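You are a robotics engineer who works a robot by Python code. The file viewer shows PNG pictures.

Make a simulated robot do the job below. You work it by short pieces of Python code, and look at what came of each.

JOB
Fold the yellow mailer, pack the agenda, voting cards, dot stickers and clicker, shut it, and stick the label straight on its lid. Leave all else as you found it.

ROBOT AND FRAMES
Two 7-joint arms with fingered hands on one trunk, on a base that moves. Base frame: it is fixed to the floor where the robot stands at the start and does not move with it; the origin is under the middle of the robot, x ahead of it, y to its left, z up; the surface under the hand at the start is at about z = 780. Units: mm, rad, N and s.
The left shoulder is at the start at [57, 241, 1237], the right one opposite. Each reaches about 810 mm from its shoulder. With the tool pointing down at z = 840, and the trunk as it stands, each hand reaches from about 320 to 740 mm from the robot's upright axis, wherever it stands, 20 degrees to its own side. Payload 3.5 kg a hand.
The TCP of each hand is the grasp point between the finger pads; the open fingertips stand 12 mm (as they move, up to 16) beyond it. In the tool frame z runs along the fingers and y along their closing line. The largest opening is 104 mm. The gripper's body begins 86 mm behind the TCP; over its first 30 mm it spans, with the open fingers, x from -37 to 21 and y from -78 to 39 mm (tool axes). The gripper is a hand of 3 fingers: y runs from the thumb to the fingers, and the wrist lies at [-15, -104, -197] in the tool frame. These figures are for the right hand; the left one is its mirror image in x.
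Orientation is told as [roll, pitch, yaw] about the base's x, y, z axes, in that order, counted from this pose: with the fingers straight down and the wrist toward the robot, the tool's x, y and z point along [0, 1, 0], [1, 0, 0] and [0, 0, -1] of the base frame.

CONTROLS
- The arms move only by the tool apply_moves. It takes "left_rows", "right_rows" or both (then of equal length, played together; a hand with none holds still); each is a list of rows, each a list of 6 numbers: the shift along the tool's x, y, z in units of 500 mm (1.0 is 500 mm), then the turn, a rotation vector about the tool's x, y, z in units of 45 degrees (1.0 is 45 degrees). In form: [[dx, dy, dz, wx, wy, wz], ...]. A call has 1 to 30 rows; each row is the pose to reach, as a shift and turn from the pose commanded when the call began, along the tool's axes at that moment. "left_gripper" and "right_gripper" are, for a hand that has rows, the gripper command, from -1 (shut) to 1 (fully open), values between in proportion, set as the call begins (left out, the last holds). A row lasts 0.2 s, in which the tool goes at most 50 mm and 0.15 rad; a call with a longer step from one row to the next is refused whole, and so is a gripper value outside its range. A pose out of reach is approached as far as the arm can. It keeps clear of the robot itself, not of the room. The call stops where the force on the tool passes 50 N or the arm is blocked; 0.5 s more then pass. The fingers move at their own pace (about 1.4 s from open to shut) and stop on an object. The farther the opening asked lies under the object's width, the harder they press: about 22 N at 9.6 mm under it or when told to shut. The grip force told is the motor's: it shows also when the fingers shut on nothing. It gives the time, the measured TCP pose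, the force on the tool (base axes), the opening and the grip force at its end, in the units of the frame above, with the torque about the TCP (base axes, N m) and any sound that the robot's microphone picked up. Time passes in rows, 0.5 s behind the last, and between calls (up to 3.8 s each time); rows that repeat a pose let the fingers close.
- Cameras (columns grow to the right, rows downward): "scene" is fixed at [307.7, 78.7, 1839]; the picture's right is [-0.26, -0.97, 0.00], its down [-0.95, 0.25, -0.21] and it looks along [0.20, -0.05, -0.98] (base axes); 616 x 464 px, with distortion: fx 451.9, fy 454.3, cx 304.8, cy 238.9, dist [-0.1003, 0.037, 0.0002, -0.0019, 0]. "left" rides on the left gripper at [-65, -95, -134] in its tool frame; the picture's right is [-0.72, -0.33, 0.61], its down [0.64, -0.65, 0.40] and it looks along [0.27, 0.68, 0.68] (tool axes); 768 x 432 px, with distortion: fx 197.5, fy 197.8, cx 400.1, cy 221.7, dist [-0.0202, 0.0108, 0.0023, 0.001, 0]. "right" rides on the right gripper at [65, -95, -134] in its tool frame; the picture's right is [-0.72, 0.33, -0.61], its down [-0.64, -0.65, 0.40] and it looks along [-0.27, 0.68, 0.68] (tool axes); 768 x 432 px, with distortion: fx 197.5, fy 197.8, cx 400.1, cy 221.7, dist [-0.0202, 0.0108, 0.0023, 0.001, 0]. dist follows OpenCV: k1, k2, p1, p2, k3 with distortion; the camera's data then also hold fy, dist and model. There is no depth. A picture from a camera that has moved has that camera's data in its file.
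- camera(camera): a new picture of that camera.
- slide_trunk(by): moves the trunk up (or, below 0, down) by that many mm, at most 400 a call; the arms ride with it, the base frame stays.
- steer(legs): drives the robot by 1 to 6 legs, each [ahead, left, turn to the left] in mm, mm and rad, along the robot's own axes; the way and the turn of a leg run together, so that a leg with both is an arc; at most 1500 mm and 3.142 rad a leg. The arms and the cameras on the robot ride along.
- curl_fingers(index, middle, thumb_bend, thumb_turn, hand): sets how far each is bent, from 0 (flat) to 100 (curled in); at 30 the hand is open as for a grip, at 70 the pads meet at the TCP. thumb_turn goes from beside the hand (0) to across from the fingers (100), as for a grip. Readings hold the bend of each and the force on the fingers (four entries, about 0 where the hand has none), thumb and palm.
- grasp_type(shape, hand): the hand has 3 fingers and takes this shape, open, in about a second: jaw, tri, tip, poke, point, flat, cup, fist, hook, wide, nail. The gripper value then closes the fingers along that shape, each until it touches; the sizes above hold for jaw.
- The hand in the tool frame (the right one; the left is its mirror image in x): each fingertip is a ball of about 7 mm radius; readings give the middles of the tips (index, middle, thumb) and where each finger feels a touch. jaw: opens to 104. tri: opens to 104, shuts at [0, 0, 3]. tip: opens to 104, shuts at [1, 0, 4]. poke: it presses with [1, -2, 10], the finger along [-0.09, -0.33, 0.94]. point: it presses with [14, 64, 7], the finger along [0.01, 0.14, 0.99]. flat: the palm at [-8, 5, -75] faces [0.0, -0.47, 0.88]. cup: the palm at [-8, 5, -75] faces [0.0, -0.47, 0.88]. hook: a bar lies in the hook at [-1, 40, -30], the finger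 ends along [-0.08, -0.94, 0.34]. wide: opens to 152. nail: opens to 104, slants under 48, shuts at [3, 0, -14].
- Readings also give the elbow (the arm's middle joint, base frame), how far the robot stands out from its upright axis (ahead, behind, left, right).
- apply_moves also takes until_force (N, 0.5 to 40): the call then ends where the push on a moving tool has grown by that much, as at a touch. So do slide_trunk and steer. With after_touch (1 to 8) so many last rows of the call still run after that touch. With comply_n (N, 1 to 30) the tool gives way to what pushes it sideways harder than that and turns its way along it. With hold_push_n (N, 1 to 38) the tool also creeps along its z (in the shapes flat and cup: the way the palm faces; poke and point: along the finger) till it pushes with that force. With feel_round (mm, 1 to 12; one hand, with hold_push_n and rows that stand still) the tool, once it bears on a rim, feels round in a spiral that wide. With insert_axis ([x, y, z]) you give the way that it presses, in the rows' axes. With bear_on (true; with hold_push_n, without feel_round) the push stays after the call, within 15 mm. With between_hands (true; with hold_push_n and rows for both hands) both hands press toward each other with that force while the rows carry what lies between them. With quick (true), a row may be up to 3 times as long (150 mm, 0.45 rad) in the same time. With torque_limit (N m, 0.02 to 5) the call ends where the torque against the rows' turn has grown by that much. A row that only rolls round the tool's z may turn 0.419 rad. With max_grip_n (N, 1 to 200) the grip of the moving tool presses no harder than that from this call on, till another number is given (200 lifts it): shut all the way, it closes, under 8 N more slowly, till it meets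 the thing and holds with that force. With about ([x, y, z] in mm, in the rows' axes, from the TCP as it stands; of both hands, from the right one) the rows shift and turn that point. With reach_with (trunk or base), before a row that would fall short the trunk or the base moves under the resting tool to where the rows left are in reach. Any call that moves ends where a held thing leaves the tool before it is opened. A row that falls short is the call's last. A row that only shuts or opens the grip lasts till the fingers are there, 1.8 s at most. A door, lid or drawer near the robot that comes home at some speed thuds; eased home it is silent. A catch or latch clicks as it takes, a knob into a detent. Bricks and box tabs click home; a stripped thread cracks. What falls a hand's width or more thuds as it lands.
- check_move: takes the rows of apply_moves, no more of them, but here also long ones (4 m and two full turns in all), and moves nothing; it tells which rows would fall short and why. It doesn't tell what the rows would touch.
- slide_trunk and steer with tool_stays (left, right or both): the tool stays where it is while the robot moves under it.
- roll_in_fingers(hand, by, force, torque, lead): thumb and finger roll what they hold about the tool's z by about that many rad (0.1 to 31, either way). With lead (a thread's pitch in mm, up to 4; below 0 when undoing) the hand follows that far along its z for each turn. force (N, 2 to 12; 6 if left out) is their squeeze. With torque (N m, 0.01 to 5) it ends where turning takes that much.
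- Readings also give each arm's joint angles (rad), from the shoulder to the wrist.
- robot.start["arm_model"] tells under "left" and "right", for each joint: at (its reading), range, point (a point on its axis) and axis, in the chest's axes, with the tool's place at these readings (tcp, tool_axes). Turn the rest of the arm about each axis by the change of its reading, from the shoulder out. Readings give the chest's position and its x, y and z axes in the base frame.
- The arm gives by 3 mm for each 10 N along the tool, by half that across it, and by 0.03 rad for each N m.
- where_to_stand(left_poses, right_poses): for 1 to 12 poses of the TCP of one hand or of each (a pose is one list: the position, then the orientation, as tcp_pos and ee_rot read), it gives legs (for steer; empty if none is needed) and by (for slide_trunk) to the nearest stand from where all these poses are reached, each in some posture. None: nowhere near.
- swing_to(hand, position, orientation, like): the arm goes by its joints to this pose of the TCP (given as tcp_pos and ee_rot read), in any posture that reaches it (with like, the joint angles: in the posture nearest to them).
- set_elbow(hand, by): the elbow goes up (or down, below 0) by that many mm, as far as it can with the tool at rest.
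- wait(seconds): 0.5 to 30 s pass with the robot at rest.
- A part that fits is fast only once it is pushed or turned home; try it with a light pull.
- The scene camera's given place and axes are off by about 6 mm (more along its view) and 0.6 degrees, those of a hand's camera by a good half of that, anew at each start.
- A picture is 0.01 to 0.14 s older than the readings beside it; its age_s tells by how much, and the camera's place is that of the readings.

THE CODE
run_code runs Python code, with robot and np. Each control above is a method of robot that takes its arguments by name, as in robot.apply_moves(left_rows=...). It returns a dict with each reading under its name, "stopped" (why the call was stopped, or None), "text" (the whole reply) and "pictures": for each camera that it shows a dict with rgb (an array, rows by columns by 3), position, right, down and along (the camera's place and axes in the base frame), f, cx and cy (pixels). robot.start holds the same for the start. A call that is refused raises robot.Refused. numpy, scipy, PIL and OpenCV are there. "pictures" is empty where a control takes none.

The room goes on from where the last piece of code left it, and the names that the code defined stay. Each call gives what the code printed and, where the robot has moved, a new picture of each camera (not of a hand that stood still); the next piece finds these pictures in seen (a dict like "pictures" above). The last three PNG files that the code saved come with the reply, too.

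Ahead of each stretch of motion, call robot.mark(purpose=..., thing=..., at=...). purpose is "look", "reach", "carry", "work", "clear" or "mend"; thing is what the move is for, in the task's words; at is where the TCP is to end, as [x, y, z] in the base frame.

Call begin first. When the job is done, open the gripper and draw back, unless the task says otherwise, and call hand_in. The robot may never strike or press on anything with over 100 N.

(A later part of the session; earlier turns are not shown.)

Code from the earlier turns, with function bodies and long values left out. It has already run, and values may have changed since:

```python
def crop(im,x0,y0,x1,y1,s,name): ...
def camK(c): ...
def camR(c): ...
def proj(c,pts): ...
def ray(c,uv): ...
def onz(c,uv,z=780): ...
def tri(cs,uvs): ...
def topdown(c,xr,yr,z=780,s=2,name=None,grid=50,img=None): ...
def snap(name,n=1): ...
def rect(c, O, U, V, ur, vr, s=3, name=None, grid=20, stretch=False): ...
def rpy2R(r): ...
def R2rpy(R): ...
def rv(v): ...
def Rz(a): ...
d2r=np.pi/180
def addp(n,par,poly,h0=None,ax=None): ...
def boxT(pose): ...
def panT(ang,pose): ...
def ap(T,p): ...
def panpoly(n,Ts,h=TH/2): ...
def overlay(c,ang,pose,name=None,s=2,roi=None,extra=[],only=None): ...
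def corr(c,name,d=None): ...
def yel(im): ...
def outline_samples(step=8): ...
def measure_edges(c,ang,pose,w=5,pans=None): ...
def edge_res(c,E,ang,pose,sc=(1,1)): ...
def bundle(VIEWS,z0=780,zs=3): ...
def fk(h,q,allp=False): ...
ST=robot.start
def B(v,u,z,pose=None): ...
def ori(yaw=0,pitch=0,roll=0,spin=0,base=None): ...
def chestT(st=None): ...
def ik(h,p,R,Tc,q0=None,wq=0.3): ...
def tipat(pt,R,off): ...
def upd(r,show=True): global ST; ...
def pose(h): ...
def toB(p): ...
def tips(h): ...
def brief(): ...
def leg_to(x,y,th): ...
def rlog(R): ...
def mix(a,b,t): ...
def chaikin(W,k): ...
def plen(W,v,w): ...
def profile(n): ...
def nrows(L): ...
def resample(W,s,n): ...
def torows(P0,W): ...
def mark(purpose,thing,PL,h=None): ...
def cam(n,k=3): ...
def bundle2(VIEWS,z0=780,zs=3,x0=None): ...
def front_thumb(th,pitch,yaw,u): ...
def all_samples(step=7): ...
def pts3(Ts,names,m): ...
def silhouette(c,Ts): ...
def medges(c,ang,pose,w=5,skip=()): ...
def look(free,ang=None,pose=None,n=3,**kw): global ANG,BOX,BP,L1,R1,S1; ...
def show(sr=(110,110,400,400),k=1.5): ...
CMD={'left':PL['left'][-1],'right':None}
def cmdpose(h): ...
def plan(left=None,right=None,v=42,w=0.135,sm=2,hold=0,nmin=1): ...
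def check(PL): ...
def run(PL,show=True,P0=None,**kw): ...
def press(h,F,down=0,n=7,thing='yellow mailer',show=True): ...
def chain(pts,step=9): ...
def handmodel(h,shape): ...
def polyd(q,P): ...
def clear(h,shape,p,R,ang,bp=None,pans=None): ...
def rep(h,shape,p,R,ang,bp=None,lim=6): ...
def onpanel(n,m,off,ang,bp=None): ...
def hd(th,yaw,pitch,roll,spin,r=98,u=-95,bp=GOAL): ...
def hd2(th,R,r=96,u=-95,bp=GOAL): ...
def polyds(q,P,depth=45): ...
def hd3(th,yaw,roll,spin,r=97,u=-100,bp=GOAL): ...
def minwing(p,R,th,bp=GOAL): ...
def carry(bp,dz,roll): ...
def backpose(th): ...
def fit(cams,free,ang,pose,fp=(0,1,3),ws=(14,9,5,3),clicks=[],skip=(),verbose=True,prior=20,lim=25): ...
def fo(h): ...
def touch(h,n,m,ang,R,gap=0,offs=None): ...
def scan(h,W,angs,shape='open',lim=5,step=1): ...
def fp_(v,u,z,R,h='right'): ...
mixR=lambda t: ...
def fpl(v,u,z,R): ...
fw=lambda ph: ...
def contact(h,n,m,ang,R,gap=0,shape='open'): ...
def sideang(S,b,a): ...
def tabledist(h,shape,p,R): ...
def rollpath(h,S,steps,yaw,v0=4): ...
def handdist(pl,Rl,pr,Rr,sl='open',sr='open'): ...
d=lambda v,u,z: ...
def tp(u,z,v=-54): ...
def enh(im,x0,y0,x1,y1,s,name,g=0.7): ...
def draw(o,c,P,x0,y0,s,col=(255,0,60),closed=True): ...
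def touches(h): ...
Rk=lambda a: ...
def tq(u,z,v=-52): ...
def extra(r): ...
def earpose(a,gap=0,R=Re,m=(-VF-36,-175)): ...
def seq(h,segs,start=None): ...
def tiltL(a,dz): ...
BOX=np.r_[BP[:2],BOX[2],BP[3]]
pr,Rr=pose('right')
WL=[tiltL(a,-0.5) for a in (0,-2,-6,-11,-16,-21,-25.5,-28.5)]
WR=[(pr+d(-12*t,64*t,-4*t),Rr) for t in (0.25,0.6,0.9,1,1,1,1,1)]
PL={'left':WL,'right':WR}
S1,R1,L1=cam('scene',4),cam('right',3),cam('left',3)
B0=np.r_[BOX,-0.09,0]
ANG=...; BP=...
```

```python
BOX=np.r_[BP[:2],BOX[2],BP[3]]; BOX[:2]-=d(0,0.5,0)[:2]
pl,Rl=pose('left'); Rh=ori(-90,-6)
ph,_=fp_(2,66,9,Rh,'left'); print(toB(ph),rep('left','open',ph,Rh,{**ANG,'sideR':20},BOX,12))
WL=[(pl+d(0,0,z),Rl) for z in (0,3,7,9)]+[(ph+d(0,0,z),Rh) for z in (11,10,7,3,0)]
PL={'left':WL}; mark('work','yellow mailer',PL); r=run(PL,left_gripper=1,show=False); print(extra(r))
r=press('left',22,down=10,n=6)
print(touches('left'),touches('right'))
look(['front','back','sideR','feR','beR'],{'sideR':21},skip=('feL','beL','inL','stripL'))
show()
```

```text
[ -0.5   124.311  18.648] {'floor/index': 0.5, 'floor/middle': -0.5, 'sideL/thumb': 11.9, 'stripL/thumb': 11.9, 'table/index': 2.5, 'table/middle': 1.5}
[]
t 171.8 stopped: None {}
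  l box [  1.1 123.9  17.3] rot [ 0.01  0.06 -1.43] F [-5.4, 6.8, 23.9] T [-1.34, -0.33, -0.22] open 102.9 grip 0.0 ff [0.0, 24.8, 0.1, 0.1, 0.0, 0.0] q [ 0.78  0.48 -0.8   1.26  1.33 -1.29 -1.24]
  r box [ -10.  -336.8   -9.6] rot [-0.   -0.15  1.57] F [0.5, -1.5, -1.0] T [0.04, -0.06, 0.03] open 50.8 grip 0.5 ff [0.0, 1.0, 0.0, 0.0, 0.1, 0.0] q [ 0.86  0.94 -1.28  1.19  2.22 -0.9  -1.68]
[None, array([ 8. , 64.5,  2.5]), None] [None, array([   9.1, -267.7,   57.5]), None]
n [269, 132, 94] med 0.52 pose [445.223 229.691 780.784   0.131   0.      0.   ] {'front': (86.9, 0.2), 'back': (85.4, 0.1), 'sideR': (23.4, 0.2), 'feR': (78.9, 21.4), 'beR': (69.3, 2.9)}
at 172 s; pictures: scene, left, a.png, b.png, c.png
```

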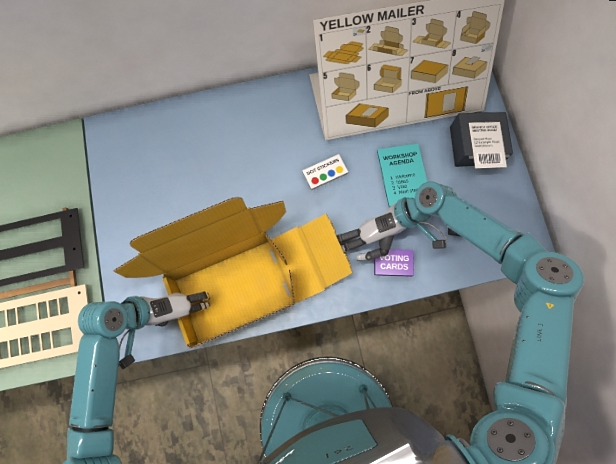

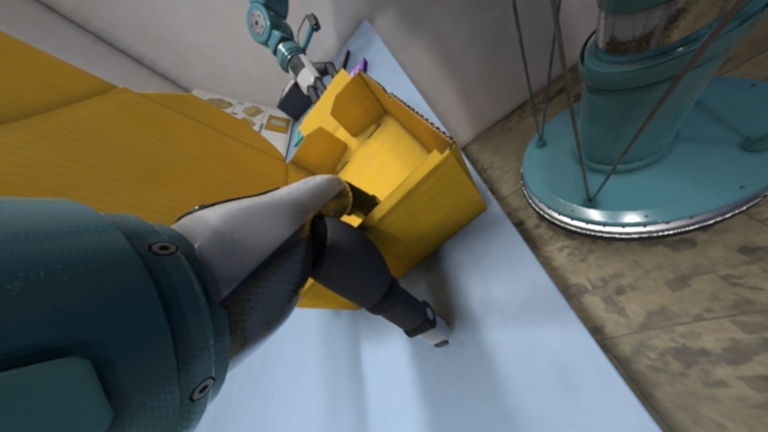

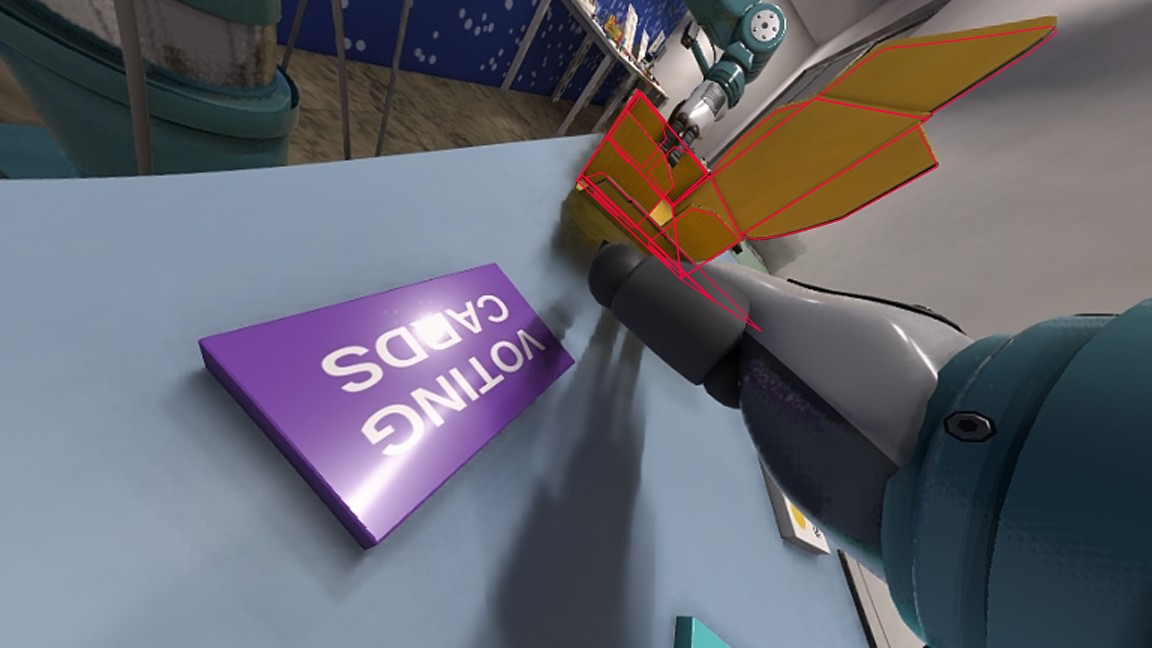

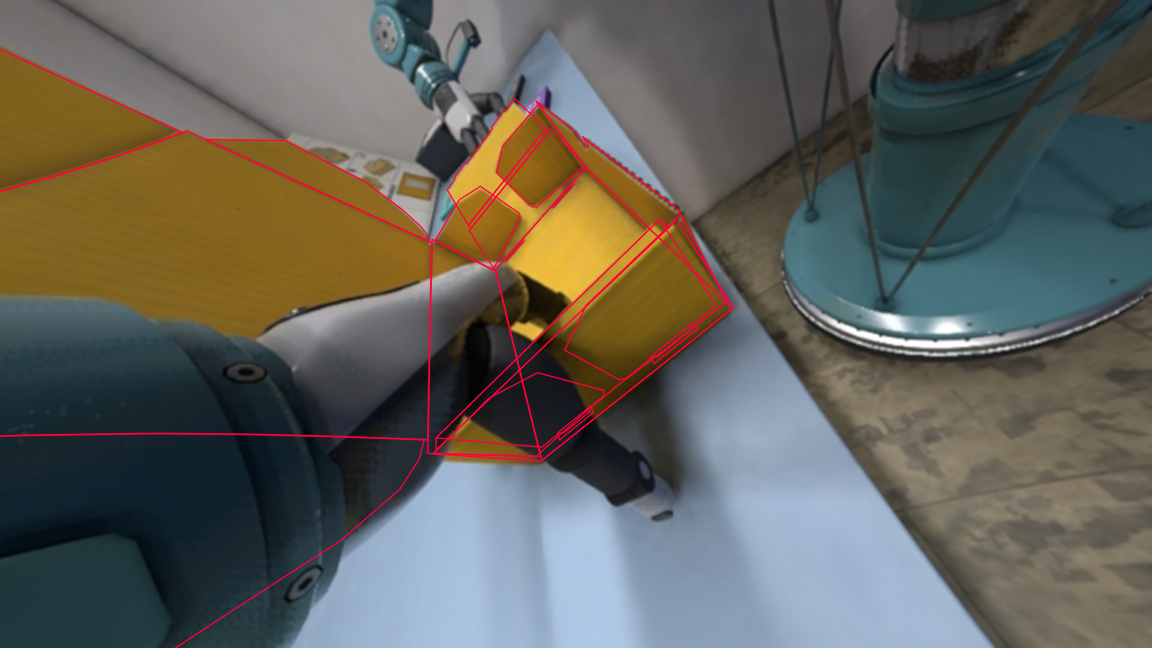

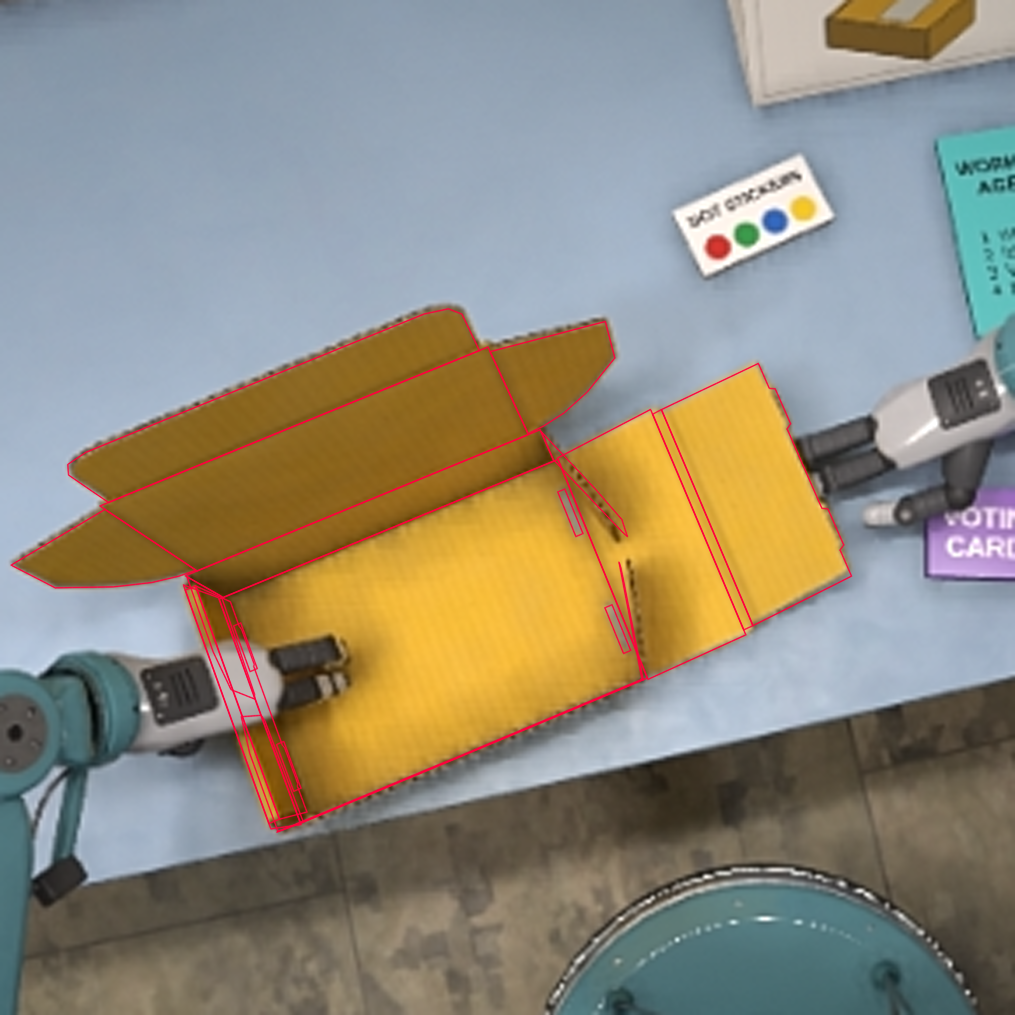

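```python
om=np.array(ST['right_fingertips'][1]); pr,Rr=pose('right')
def flapt(b,r=122,g=8.5): b*=d2r; return (-123-r*np.cos(b)-g*np.sin(b),1+r*np.sin(b)-g*np.cos(b))
pts=[(-234,45),(-226,62),flapt(44),flapt(51),flapt(58)]
WR=[(tipat(B(13,u,z),ori(y,8),om),ori(y,8)) for (u,z),y in zip(pts,(83,84,85,86,87))]
PL=plan(right=WR,v=5,sm=1); print(len(PL['right'])); mark('work','yellow mailer',PL); r=run(PL,until_force=5)
print(touches('left'),touches('right'),[toB(t).round(1) for t in tips('right')])
look(['front','back','sideR','feR','beR'],{'sideR':55,'feR':82,'beR':80},skip=('feL','beL','inL','stripL'),lim=35)
show()
```

```text
21
t 177.5 stopped: None {}
  l box [  0.4 121.4  16.9] rot [ 0.02  0.06 -1.43] F [-1.4, 4.5, 22.5] T [-1.23, -0.38, -0.12] open 102.2 grip 0.0 ff [0.1, 22.7, 0.0, 0.0, 0.1, 0.0] q [ 0.77  0.48 -0.8   1.25  1.32 -1.28 -1.24]
  r box [   1.2 -291.1   69.7] rot [-0.   -0.13  1.65] F [-0.3, -0.7, -0.6] T [0.0, 0.03, 0.01] open 50.4 grip 0.8 ff [0.1, 1.0, 0.0, 0.0, 0.0, 0.0] q [ 1.04  0.98 -1.34  1.43  2.09 -0.93 -1.41]
[None, array([11.5, 62.8,  3.1]), None] [None, array([  12.3, -185. ,   95.8]), None] [array([  -5.5, -200.7,  100.8]), array([  15.9, -193.5,   96.9]), array([ -35. , -255.4,  123.7])]
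n [276, 139, 120] med 0.62 pose [445.146 233.94  780.784   0.133   0.      0.   ] {'front': (86.4, 0.2), 'back': (85.6, 0.1), 'sideR': (57.4, 0.2), 'feR': (83.0, 17.9), 'beR': (82.6, 4.5)}
at 178 s; pictures: scene, right, a.png, b.png, c.png
```

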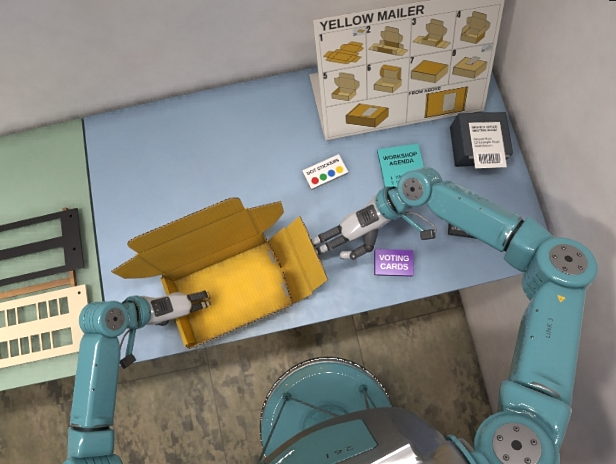

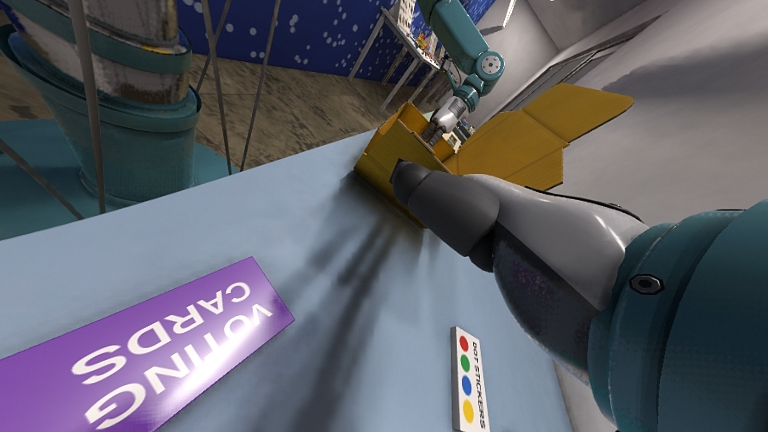

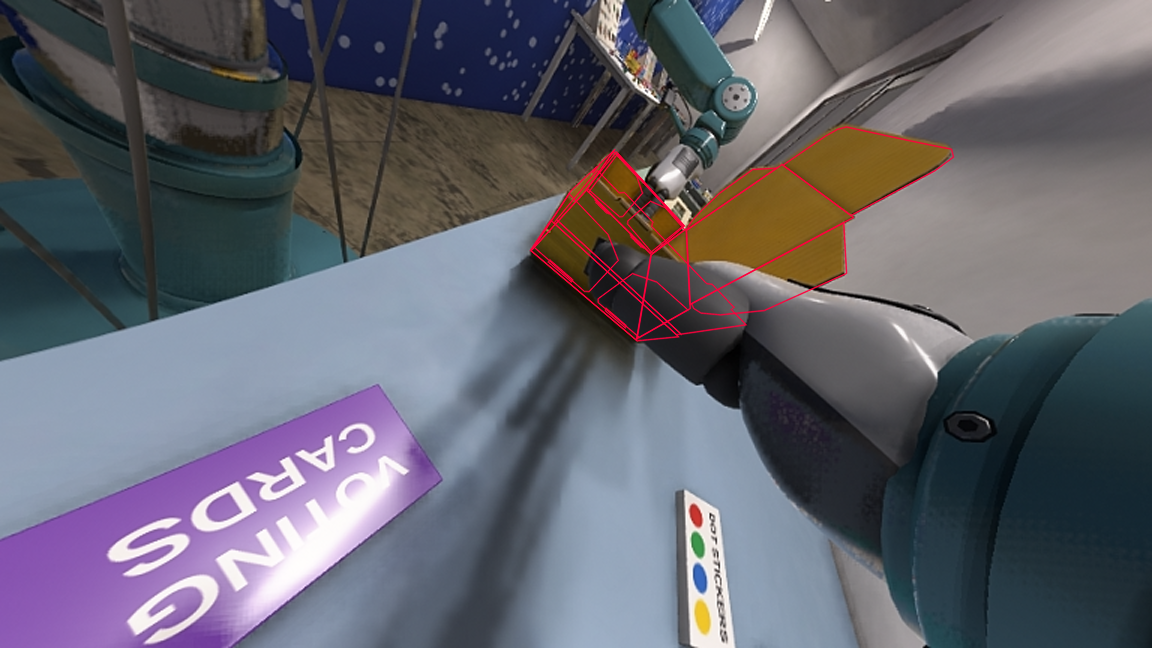

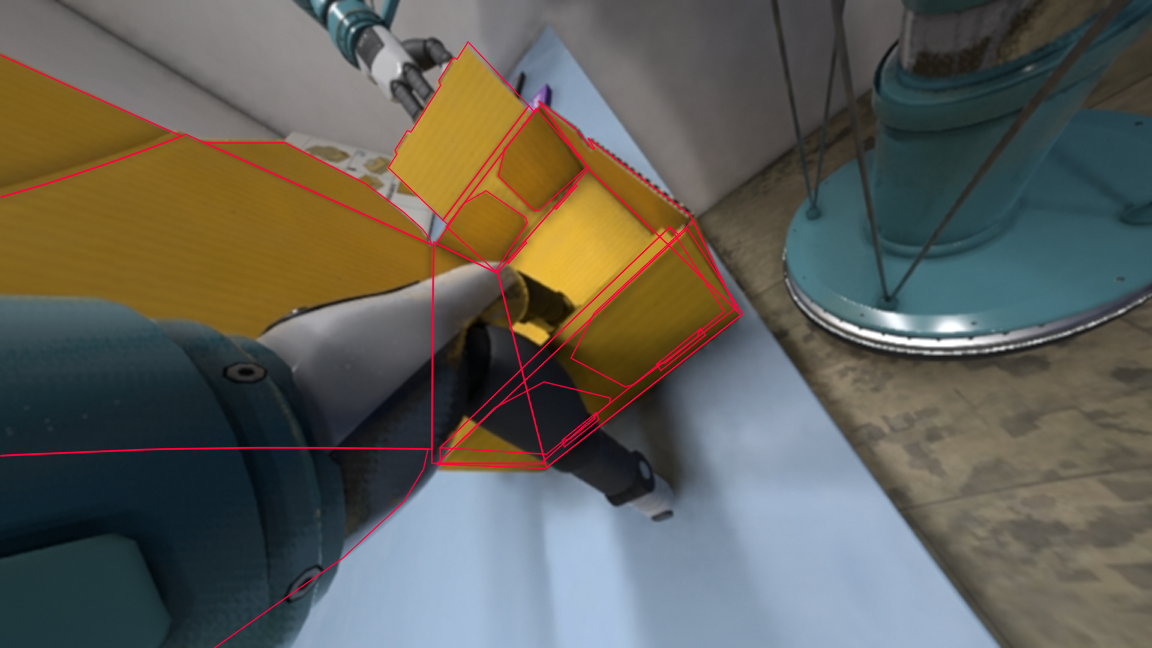

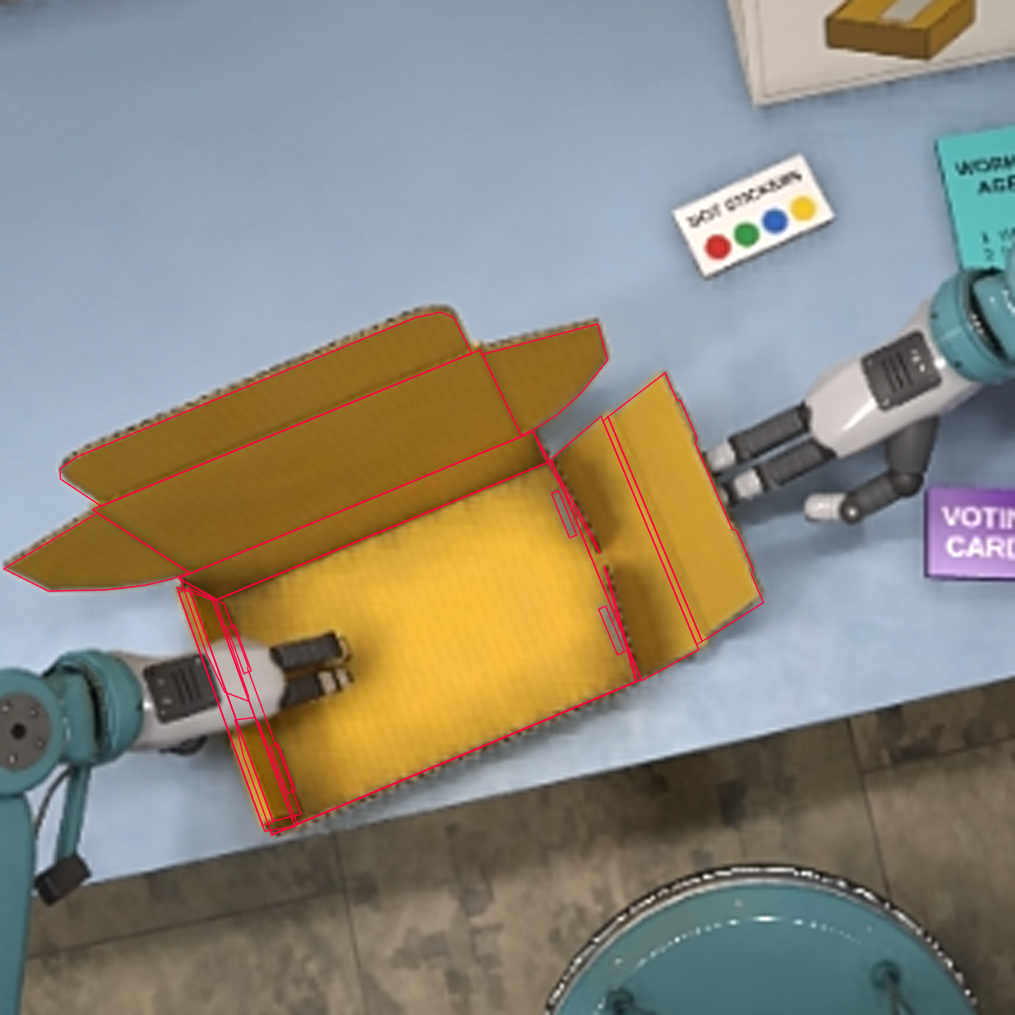

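```python
A1={**ANG,'feR':90,'beR':90}
def rp(b,a,pit,uu=252,v0=2,yaw=88):
    an={**A1,**sideang('R',b,a)}; return contact('right','inR',(v0,-uu),an,ori(yaw,pit)),an
steps=[(68,0,12),(80,0,14),(90,3,14),(91,20,12),(91,40,8),(91,60,4)]
W=[]
for s in steps:
    (p,R),an=rp(*s); W.append((p,R)); print(s,toB(p).round(0),toB(p+R@np.mean(fo('right'),0)).round(0),rep('right','open',p,R,an,BOX,6))
PL=plan(right=W,v=6,sm=1); print(check(PL))
```

```text
(68, 0, 12) [  -3. -241.  107.] [   2. -183.  116.] {'inR/index': 0.5, 'inR/middle': -0.3}
(80, 0, 14) [  -3. -212.  116.] [   2. -154.  126.] {'inR/index': 0.0, 'inR/middle': -0.3}
(90, 3, 14) [  -3. -186.  119.] [   2. -128.  130.] {'inR/index': -0.2, 'inR/middle': 0.2}
(91, 20, 12) [  -3. -169.  121.] [   2. -111.  129.] {'inR/index': -0.0, 'inR/middle': 0.0}
(91, 40, 8) [  -3. -152.  118.] [  2. -94. 123.] {'inR/index': 0.2, 'inR/middle': -0.2}
(91, 60, 4) [  -3. -139.  110.] [  2. -80. 111.] {'inR/index': 0.3, 'inR/middle': -0.3}
31 rows; every row is in reach
at 178 s; pictures: scene
```

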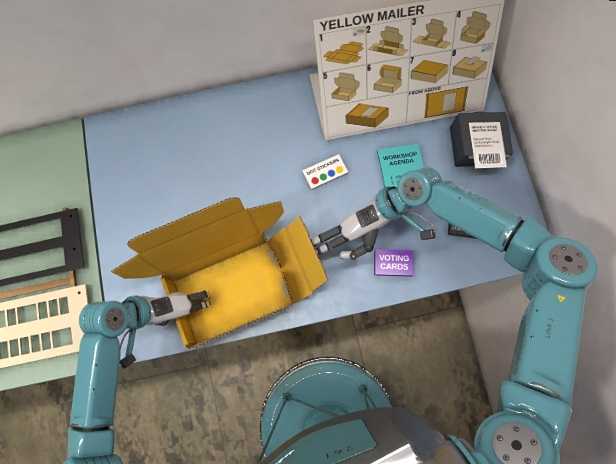

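```python
PL=plan(right=W,v=10.5,sm=1); mark('work','yellow mailer',PL); r=run(PL,right_gripper=1)
print(touches('left'),touches('right'),[toB(t).round(1) for t in tips('right')])
look(['front','back','sideR','stripR'],{**A1,**sideang('R',91,58)},skip=('feL','beL','inL','stripL','feR','beR'),lim=35)
show(); L5=cam('left',5); crop(L5['rgb'],250,40,430,200,5.5,'b.png')
```

```text
t 181.8 stopped: None {}
  l box [  0.3 120.2  16.6] rot [ 0.02  0.06 -1.43] F [-2.6, 7.0, 22.1] T [-1.16, -0.35, -0.06] open 103.2 grip 0.0 ff [0.0, 21.7, 0.0, 0.1, 0.0, 0.0] q [ 0.77  0.48 -0.8   1.26  1.32 -1.28 -1.24]
  r box [  -2.8 -138.2  111.5] rot [ 0.   -0.08  1.67] F [-0.3, -0.9, 1.0] T [0.11, 0.01, -0.01] open 96.6 grip 0.0 ff [0.0, 2.2, 0.1, 0.0, 0.0, 0.0] q [ 1.27  0.71 -1.52  1.61  1.77 -0.81 -0.8 ]
[None, array([10.3, 58.8,  2.3]), None] [None, array([  6. , -74.3, 104.8]), None] [array([ -7.2, -83.1, 111.5]), array([ 10. , -76.6, 112.2]), array([  -4.7, -197.8,  106.1])]
n [255, 116, 96] med 0.44 pose [445.263 232.551 780.784   0.136   0.      0.   ] {'front': (86.5, 0.2), 'back': (85.3, 0.1), 'sideR': (88.5, 0.3), 'stripR': (50.6, 0.3)}
at 185 s; pictures: scene, right, a.png, c.png, b.png
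```

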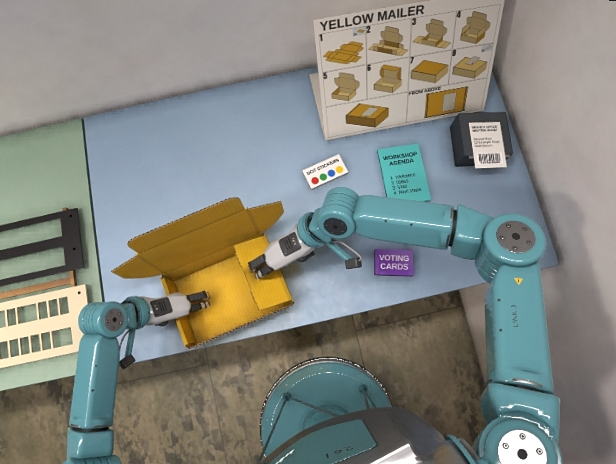

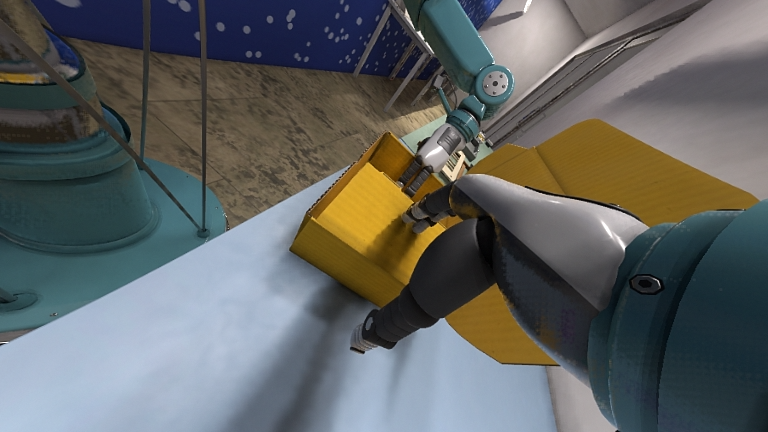

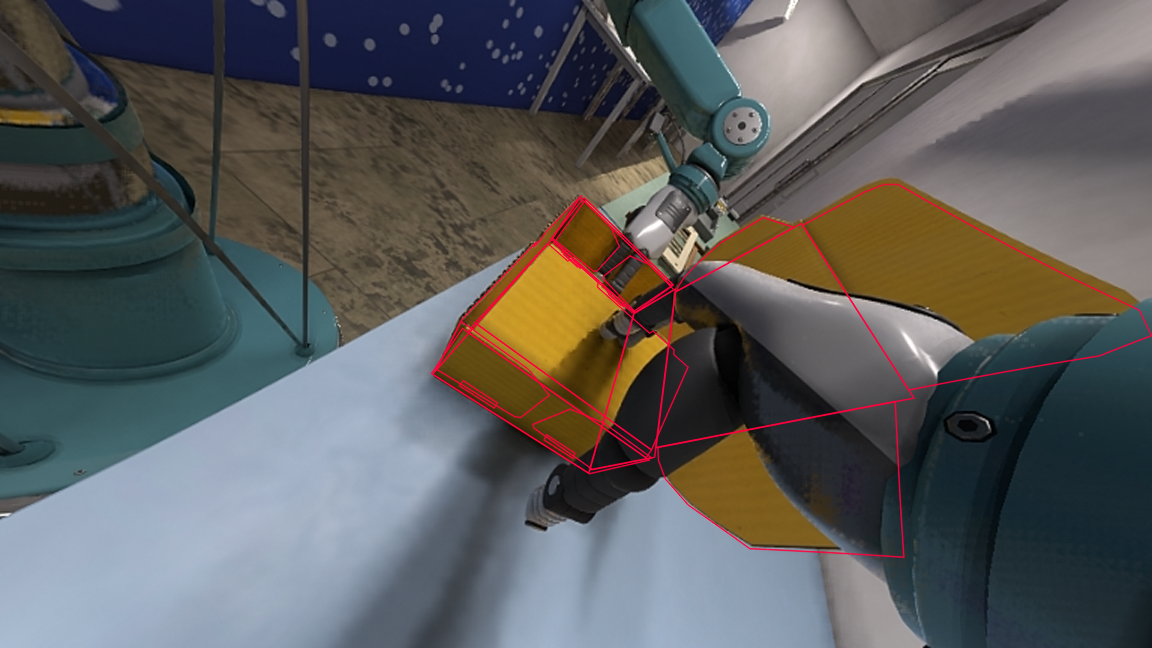

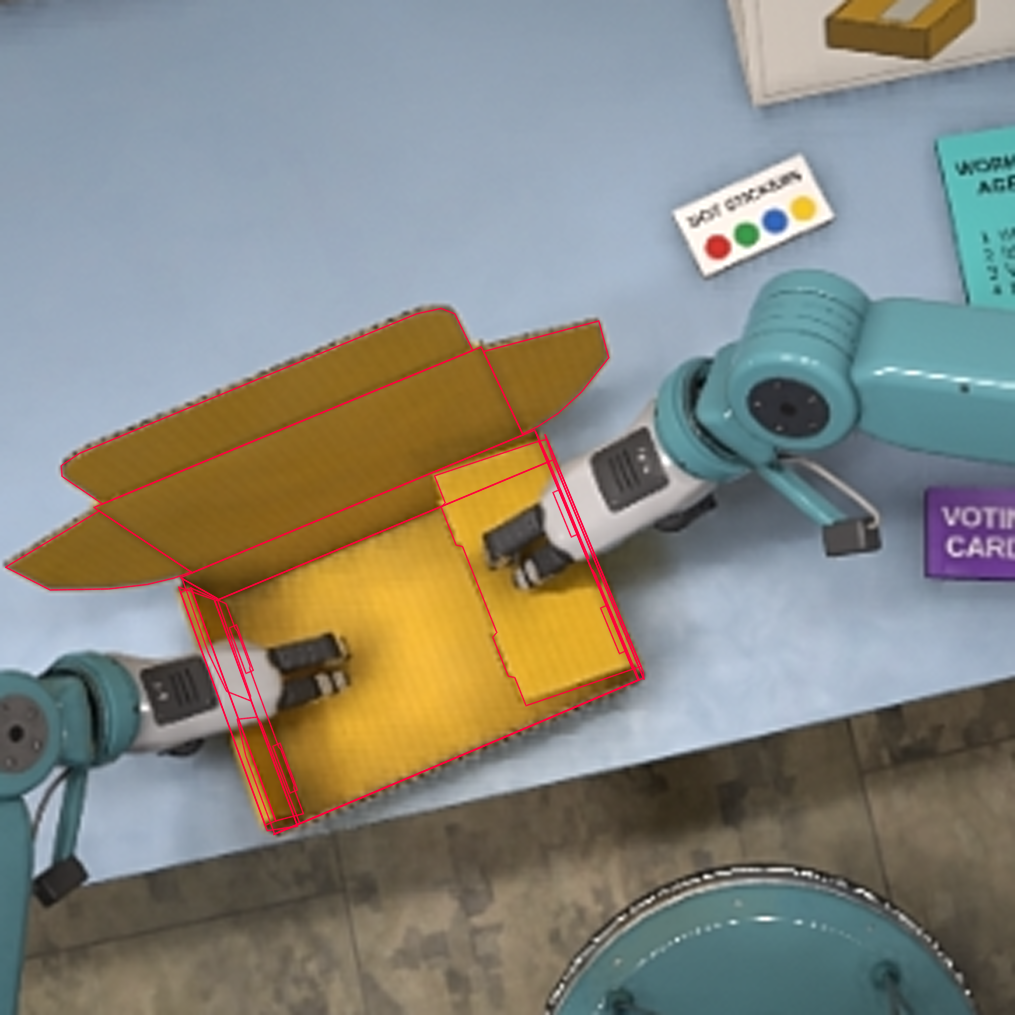

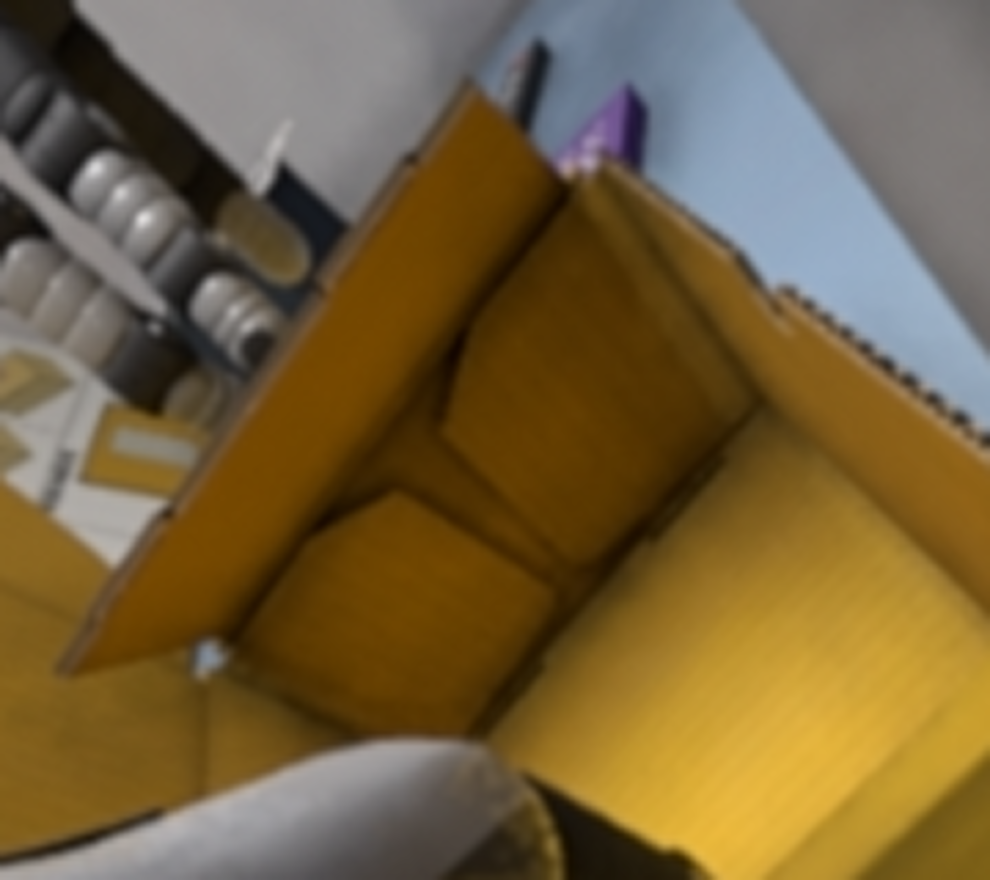

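```python
steps=[(90,78,1),(90,92,-2),(90,106,-5),(90,120,-8),(90,135,-11),(90,150,-13)]
W=[rp(*s,uu=254)[0] for s in steps]
print([toB(p+R@np.mean(fo('right'),0)).round(0) for p,R in W])
PL=plan(right=W,v=5,sm=1); mark('work','yellow mailer',PL); r=run(PL,until_force=15)
print(touches('left'),touches('right'),[toB(t).round(1) for t in tips('right')])
L5=cam('left',5); crop(L5['rgb'],250,40,430,200,5.5,'b.png')
```

```text
[array([  2., -71.,  98.]), array([  2., -68.,  86.]), array([  2., -67.,  73.]), array([  2., -70.,  60.]), array([  2., -76.,  48.]), array([  2., -84.,  39.])]
t 189.0 stopped: None {}
  l box [ -0.4 120.2  16.8] rot [ 0.02  0.06 -1.43] F [-2.6, 5.5, 22.2] T [-1.18, -0.37, -0.04] open 103.1 grip 0.1 ff [0.1, 21.8, 0.1, 0.1, 0.0, 0.1] q [ 0.77  0.48 -0.8   1.26  1.32 -1.28 -1.24]
  r box [  -2.9 -140.6   54.6] rot [-0.    0.22  1.67] F [0.3, 1.2, 2.8] T [0.14, 0.01, -0.05] open 94.4 grip 0.0 ff [0.3, 2.3, 0.1, 0.1, 0.1, 0.0] q [ 1.32  0.53 -1.67  1.49  1.52 -0.9  -0.58]
[None, array([10. , 59.1,  2.4]), None] [None, array([  9.8, -89.5,  34.6]), None] [array([ -7.3, -83.8,  40.1]), array([  9.6, -84. ,  37.9]), array([  -4.9, -199.1,   66.9])]
at 190 s; pictures: scene, right, b.png
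```

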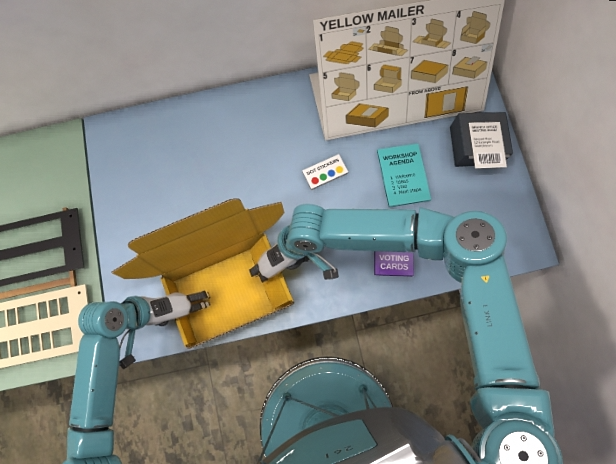

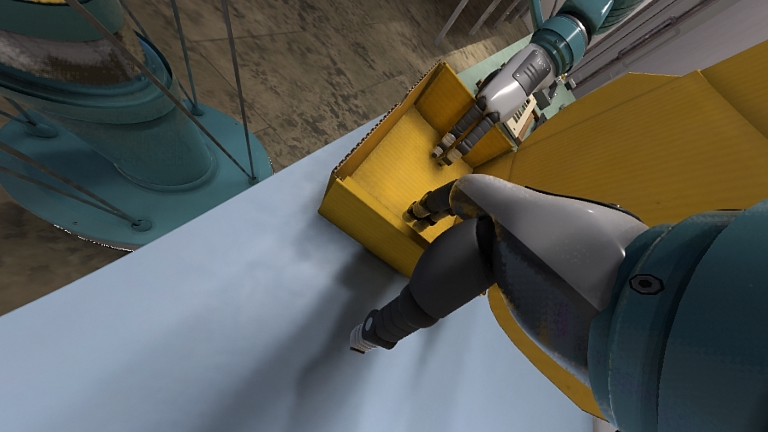

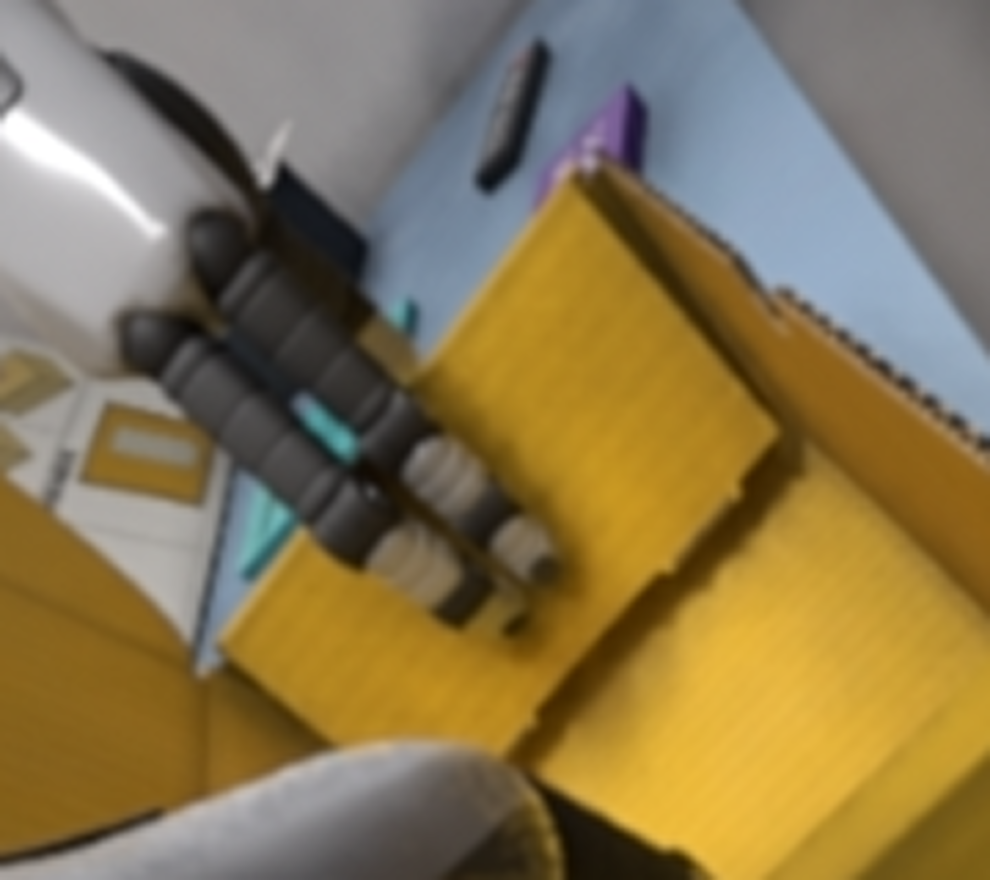

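```python
WR=[(B(-1,u,z),ori(89,p)) for u,z,p in [(-140,52,-12),(-138,47,-11),(-134,41,-9.5),(-129,35,-8),(-124,29,-6),(-120,24,-4),(-117.5,21,-3),(-117,20.5,-3),(-117,20.5,-3),(-117.5,20.5,-3),(-118,20.5,-3)]]
PL={'right':WR}; mark('work','yellow mailer',PL); r=run(PL,right_gripper=-1,max_grip_n=25)
print(touches('left'),touches('right'),[toB(t).round(1) for t in tips('right')])
L5=cam('left',6); crop(L5['rgb'],250,40,430,200,5.5,'b.png')
```

```text
t 192.3 stopped: None {}
  l box [  0.5 118.4  17.2] rot [ 0.02  0.06 -1.43] F [-0.5, 5.0, 21.6] T [-1.2, -0.34, -0.02] open 103.2 grip 0.1 ff [0.0, 20.9, 0.1, 0.0, 0.0, 0.0] q [ 0.78  0.48 -0.8   1.27  1.32 -1.29 -1.23]
  r box [  -0.1 -121.2   17.3] rot [0.   0.06 1.69] F [1.2, -4.7, -0.1] T [0.07, -0.05, 0.04] open 58.5 grip 22.7 ff [2.9, 2.0, 0.0, 0.0, 9.8, 0.1] q [ 1.2   0.52 -1.62  1.37  1.65 -0.76 -0.82]
[None, array([ 9.7, 55. ,  2.7]), None] [array([ -5.3, -88.5,   9.9]), array([ 10. , -71.7,   1.5]), array([  -0.6, -128.7,   19.4])] [array([ -5. , -84.2,   8.8]), array([ 10.7, -73.7,   8.8]), array([  -0.9, -133.4,   18. ])]
at 193 s; pictures: scene, right, b.png
```

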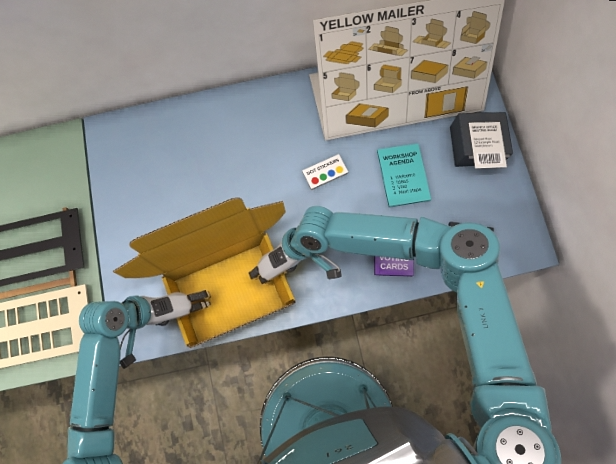

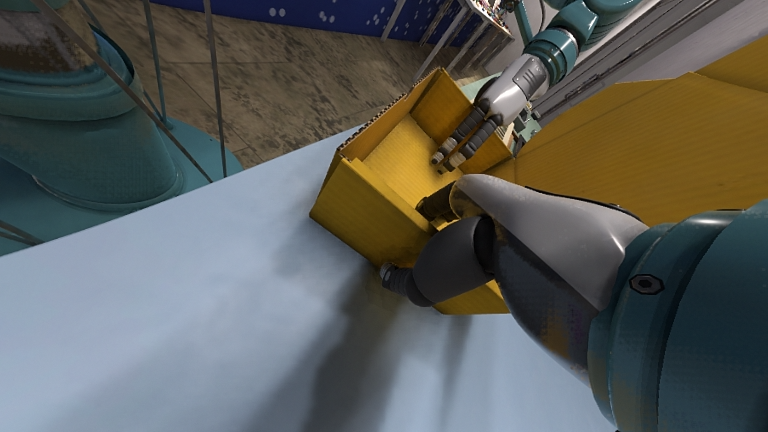

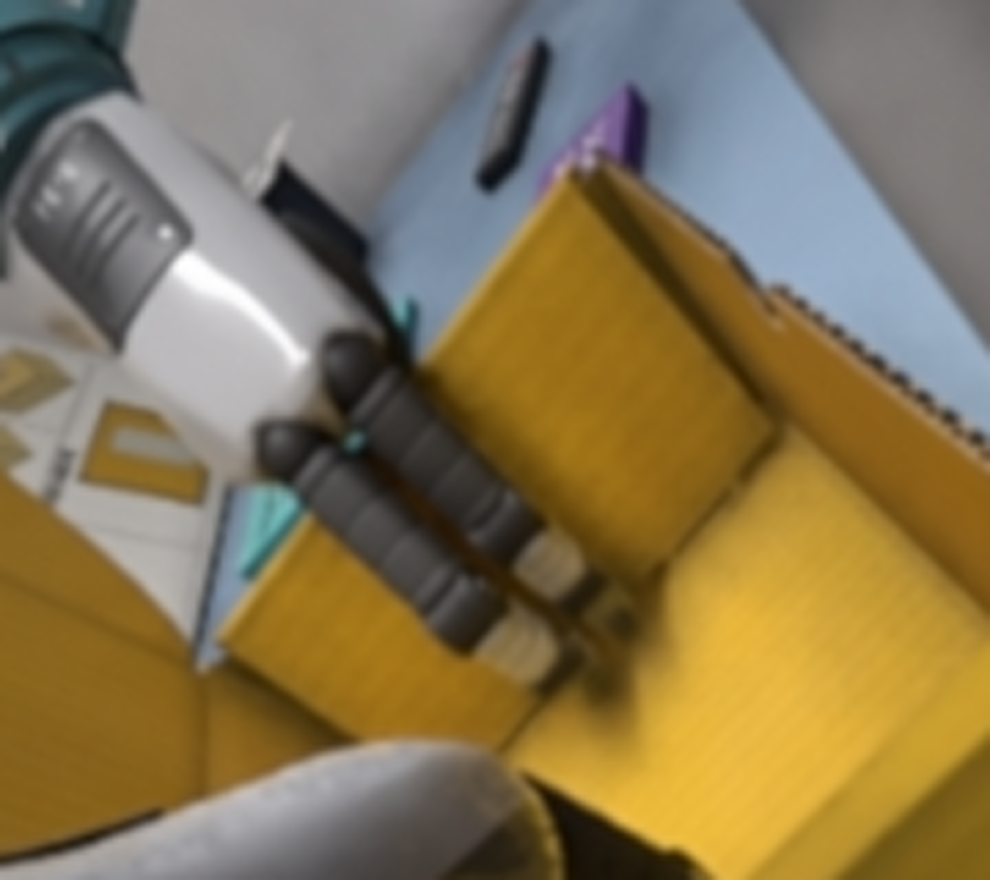

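```python
WR=[(B(-1,u,z),ori(89,p)) for u,z,p in [(-120,24,-3),(-123,27,-2),(-126,28,-2),(-128,28,-2),(-130,27,-2),(-130,27,-2),(-130,27,-2)]]
PL={'right':WR}; mark('work','yellow mailer',PL); r=run(PL,right_gripper=-1)
print(touches('left'),touches('right'),[toB(t).round(1) for t in tips('right')],ST['right_fingertips'],ST['right_bend'])
L5=cam('left',6); crop(L5['rgb'],250,40,430,200,5.5,'b.png')
```

```text
t 194.6 stopped: None {}
  l box [  1.2 117.5  16.9] rot [ 0.02  0.05 -1.43] F [-1.7, 2.2, 24.1] T [-1.36, -0.39, -0.08] open 103.2 grip 0.1 ff [0.0, 23.5, 0.0, 0.0, 0.0, 0.1] q [ 0.78  0.48 -0.8   1.27  1.33 -1.29 -1.23]
  r box [  -1.1 -135.2   22. ] rot [0.01 0.05 1.69] F [0.9, -6.7, -6.0] T [-0.05, -0.04, -0.03] open 14.1 grip 22.0 ff [9.1, 0.8, 0.0, 0.1, 16.9, 0.0] q [ 1.19  0.56 -1.6   1.4   1.67 -0.78 -0.85]
[None, array([10.1, 56.3,  3.2]), None] [array([  -6.1, -117.2,   16.9]), array([   9.6, -117.1,   17.7]), array([  -2.3, -126.8,   21.2])] [array([  -6.6, -112.2,   16.8]), array([  11.1, -109.4,   17.2]), array([  -3. , -130.3,   20.7])] [[5.9, 23.1, 4.1], [-11.7, 26.2, 3.3], [2.0, 4.9, 1.1]] [58.0, 57.0, 70.0, 100.0]
at 195 s; pictures: scene, right, b.png
```

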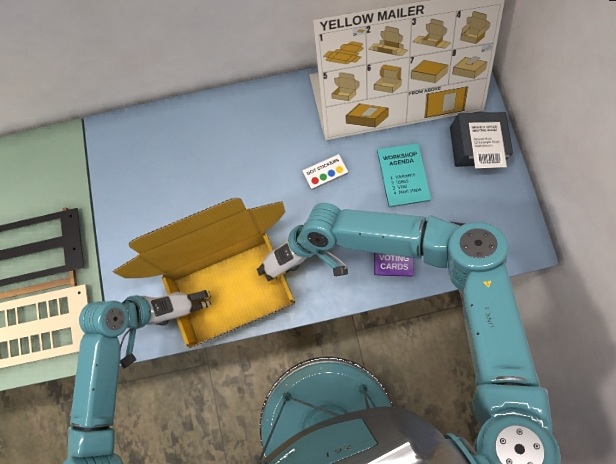

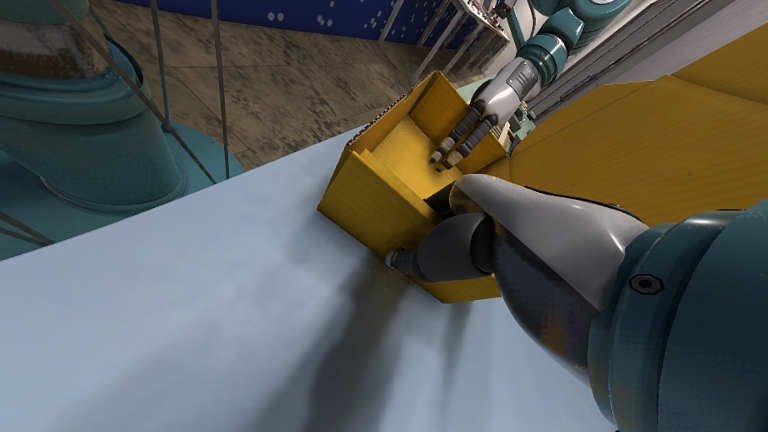

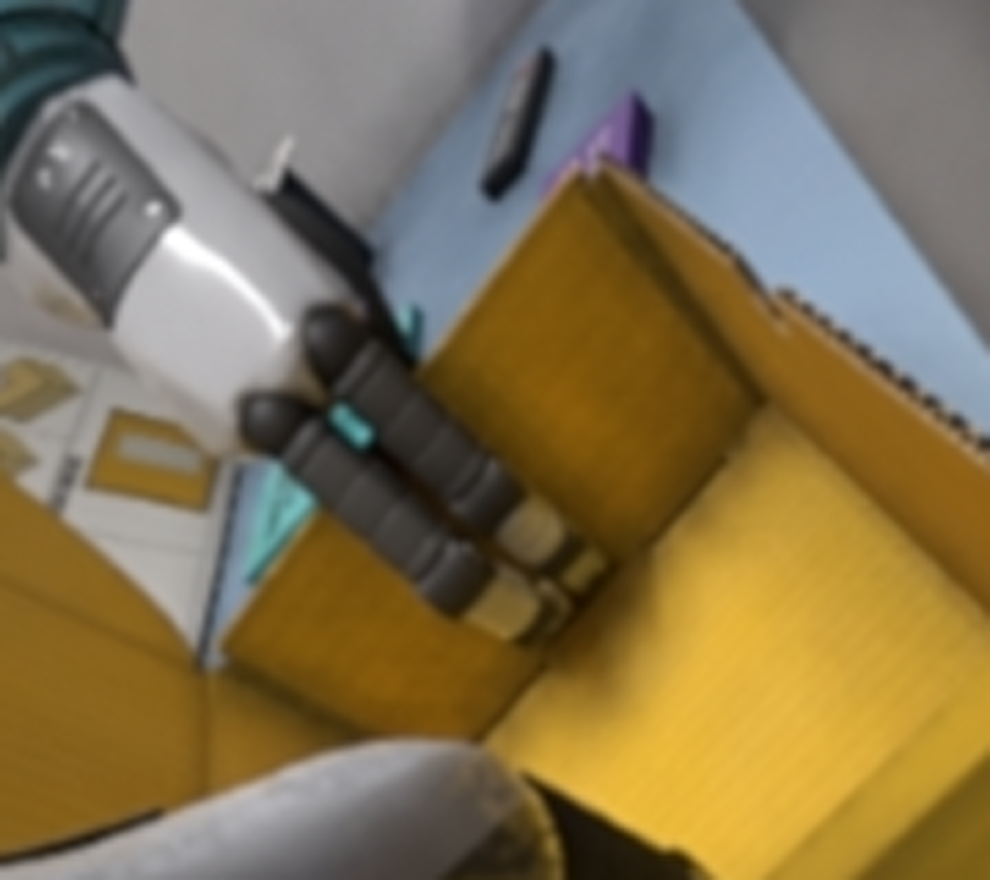

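```python
pr,Rr=pose('right'); pc,Rc=cmdpose('right'); pl,Rl=pose('left')
CMD['left']=None
Rq=ori(-88,-1); offL=np.array([[-5.8,58.2,3.2],[11.2,59.6,4.0]]); cof=offL.mean(0)
def tl(v,u,z,R=None): R=Rq if R is None else R; return tipat(B(v,u,z),R,cof),R
WL=[tl(2,62,25,ori(-90,-4)),tl(-2,55,92,ori(-90,-4)),tl(-35,-10,106,ori(-89,-3)),tl(-53,-75,101),tl(-53,-110,97)]
PLl=seq('left',[(WL,36,0.135,2)],start=(pl,Rl)); n=len(PLl)
pt=pr+d(0,0.5,-4.5)
PLr=[(pc+(pt-pc)*min(1,(i+1)/3),Rc) for i in range(n)]
PL={'left':PLl,'right':PLr}; print(check(PL),min(handdist(*a,pr,Rr,'open','shut')[0] for a in PLl))
for p,R in PLl: print(toB(p+R@cof).round(0),rep('left','open',p,R,{**ANG,**sideang('R',90,180)},BOX,7))
```

```text
9 rows; every row is in reach 16.2
[ 2. 61. 25.] {}
[ 0. 59. 53.] {}
[-5. 49. 84.] {}
[-19.  22.  99.] {}
[-32.  -8. 103.] {}
[-43. -40. 104.] {}
[-51. -73. 101.] {}
[-53. -98.  98.] {}
[ -53. -110.   97.] {}
at 195 s; pictures: scene
```

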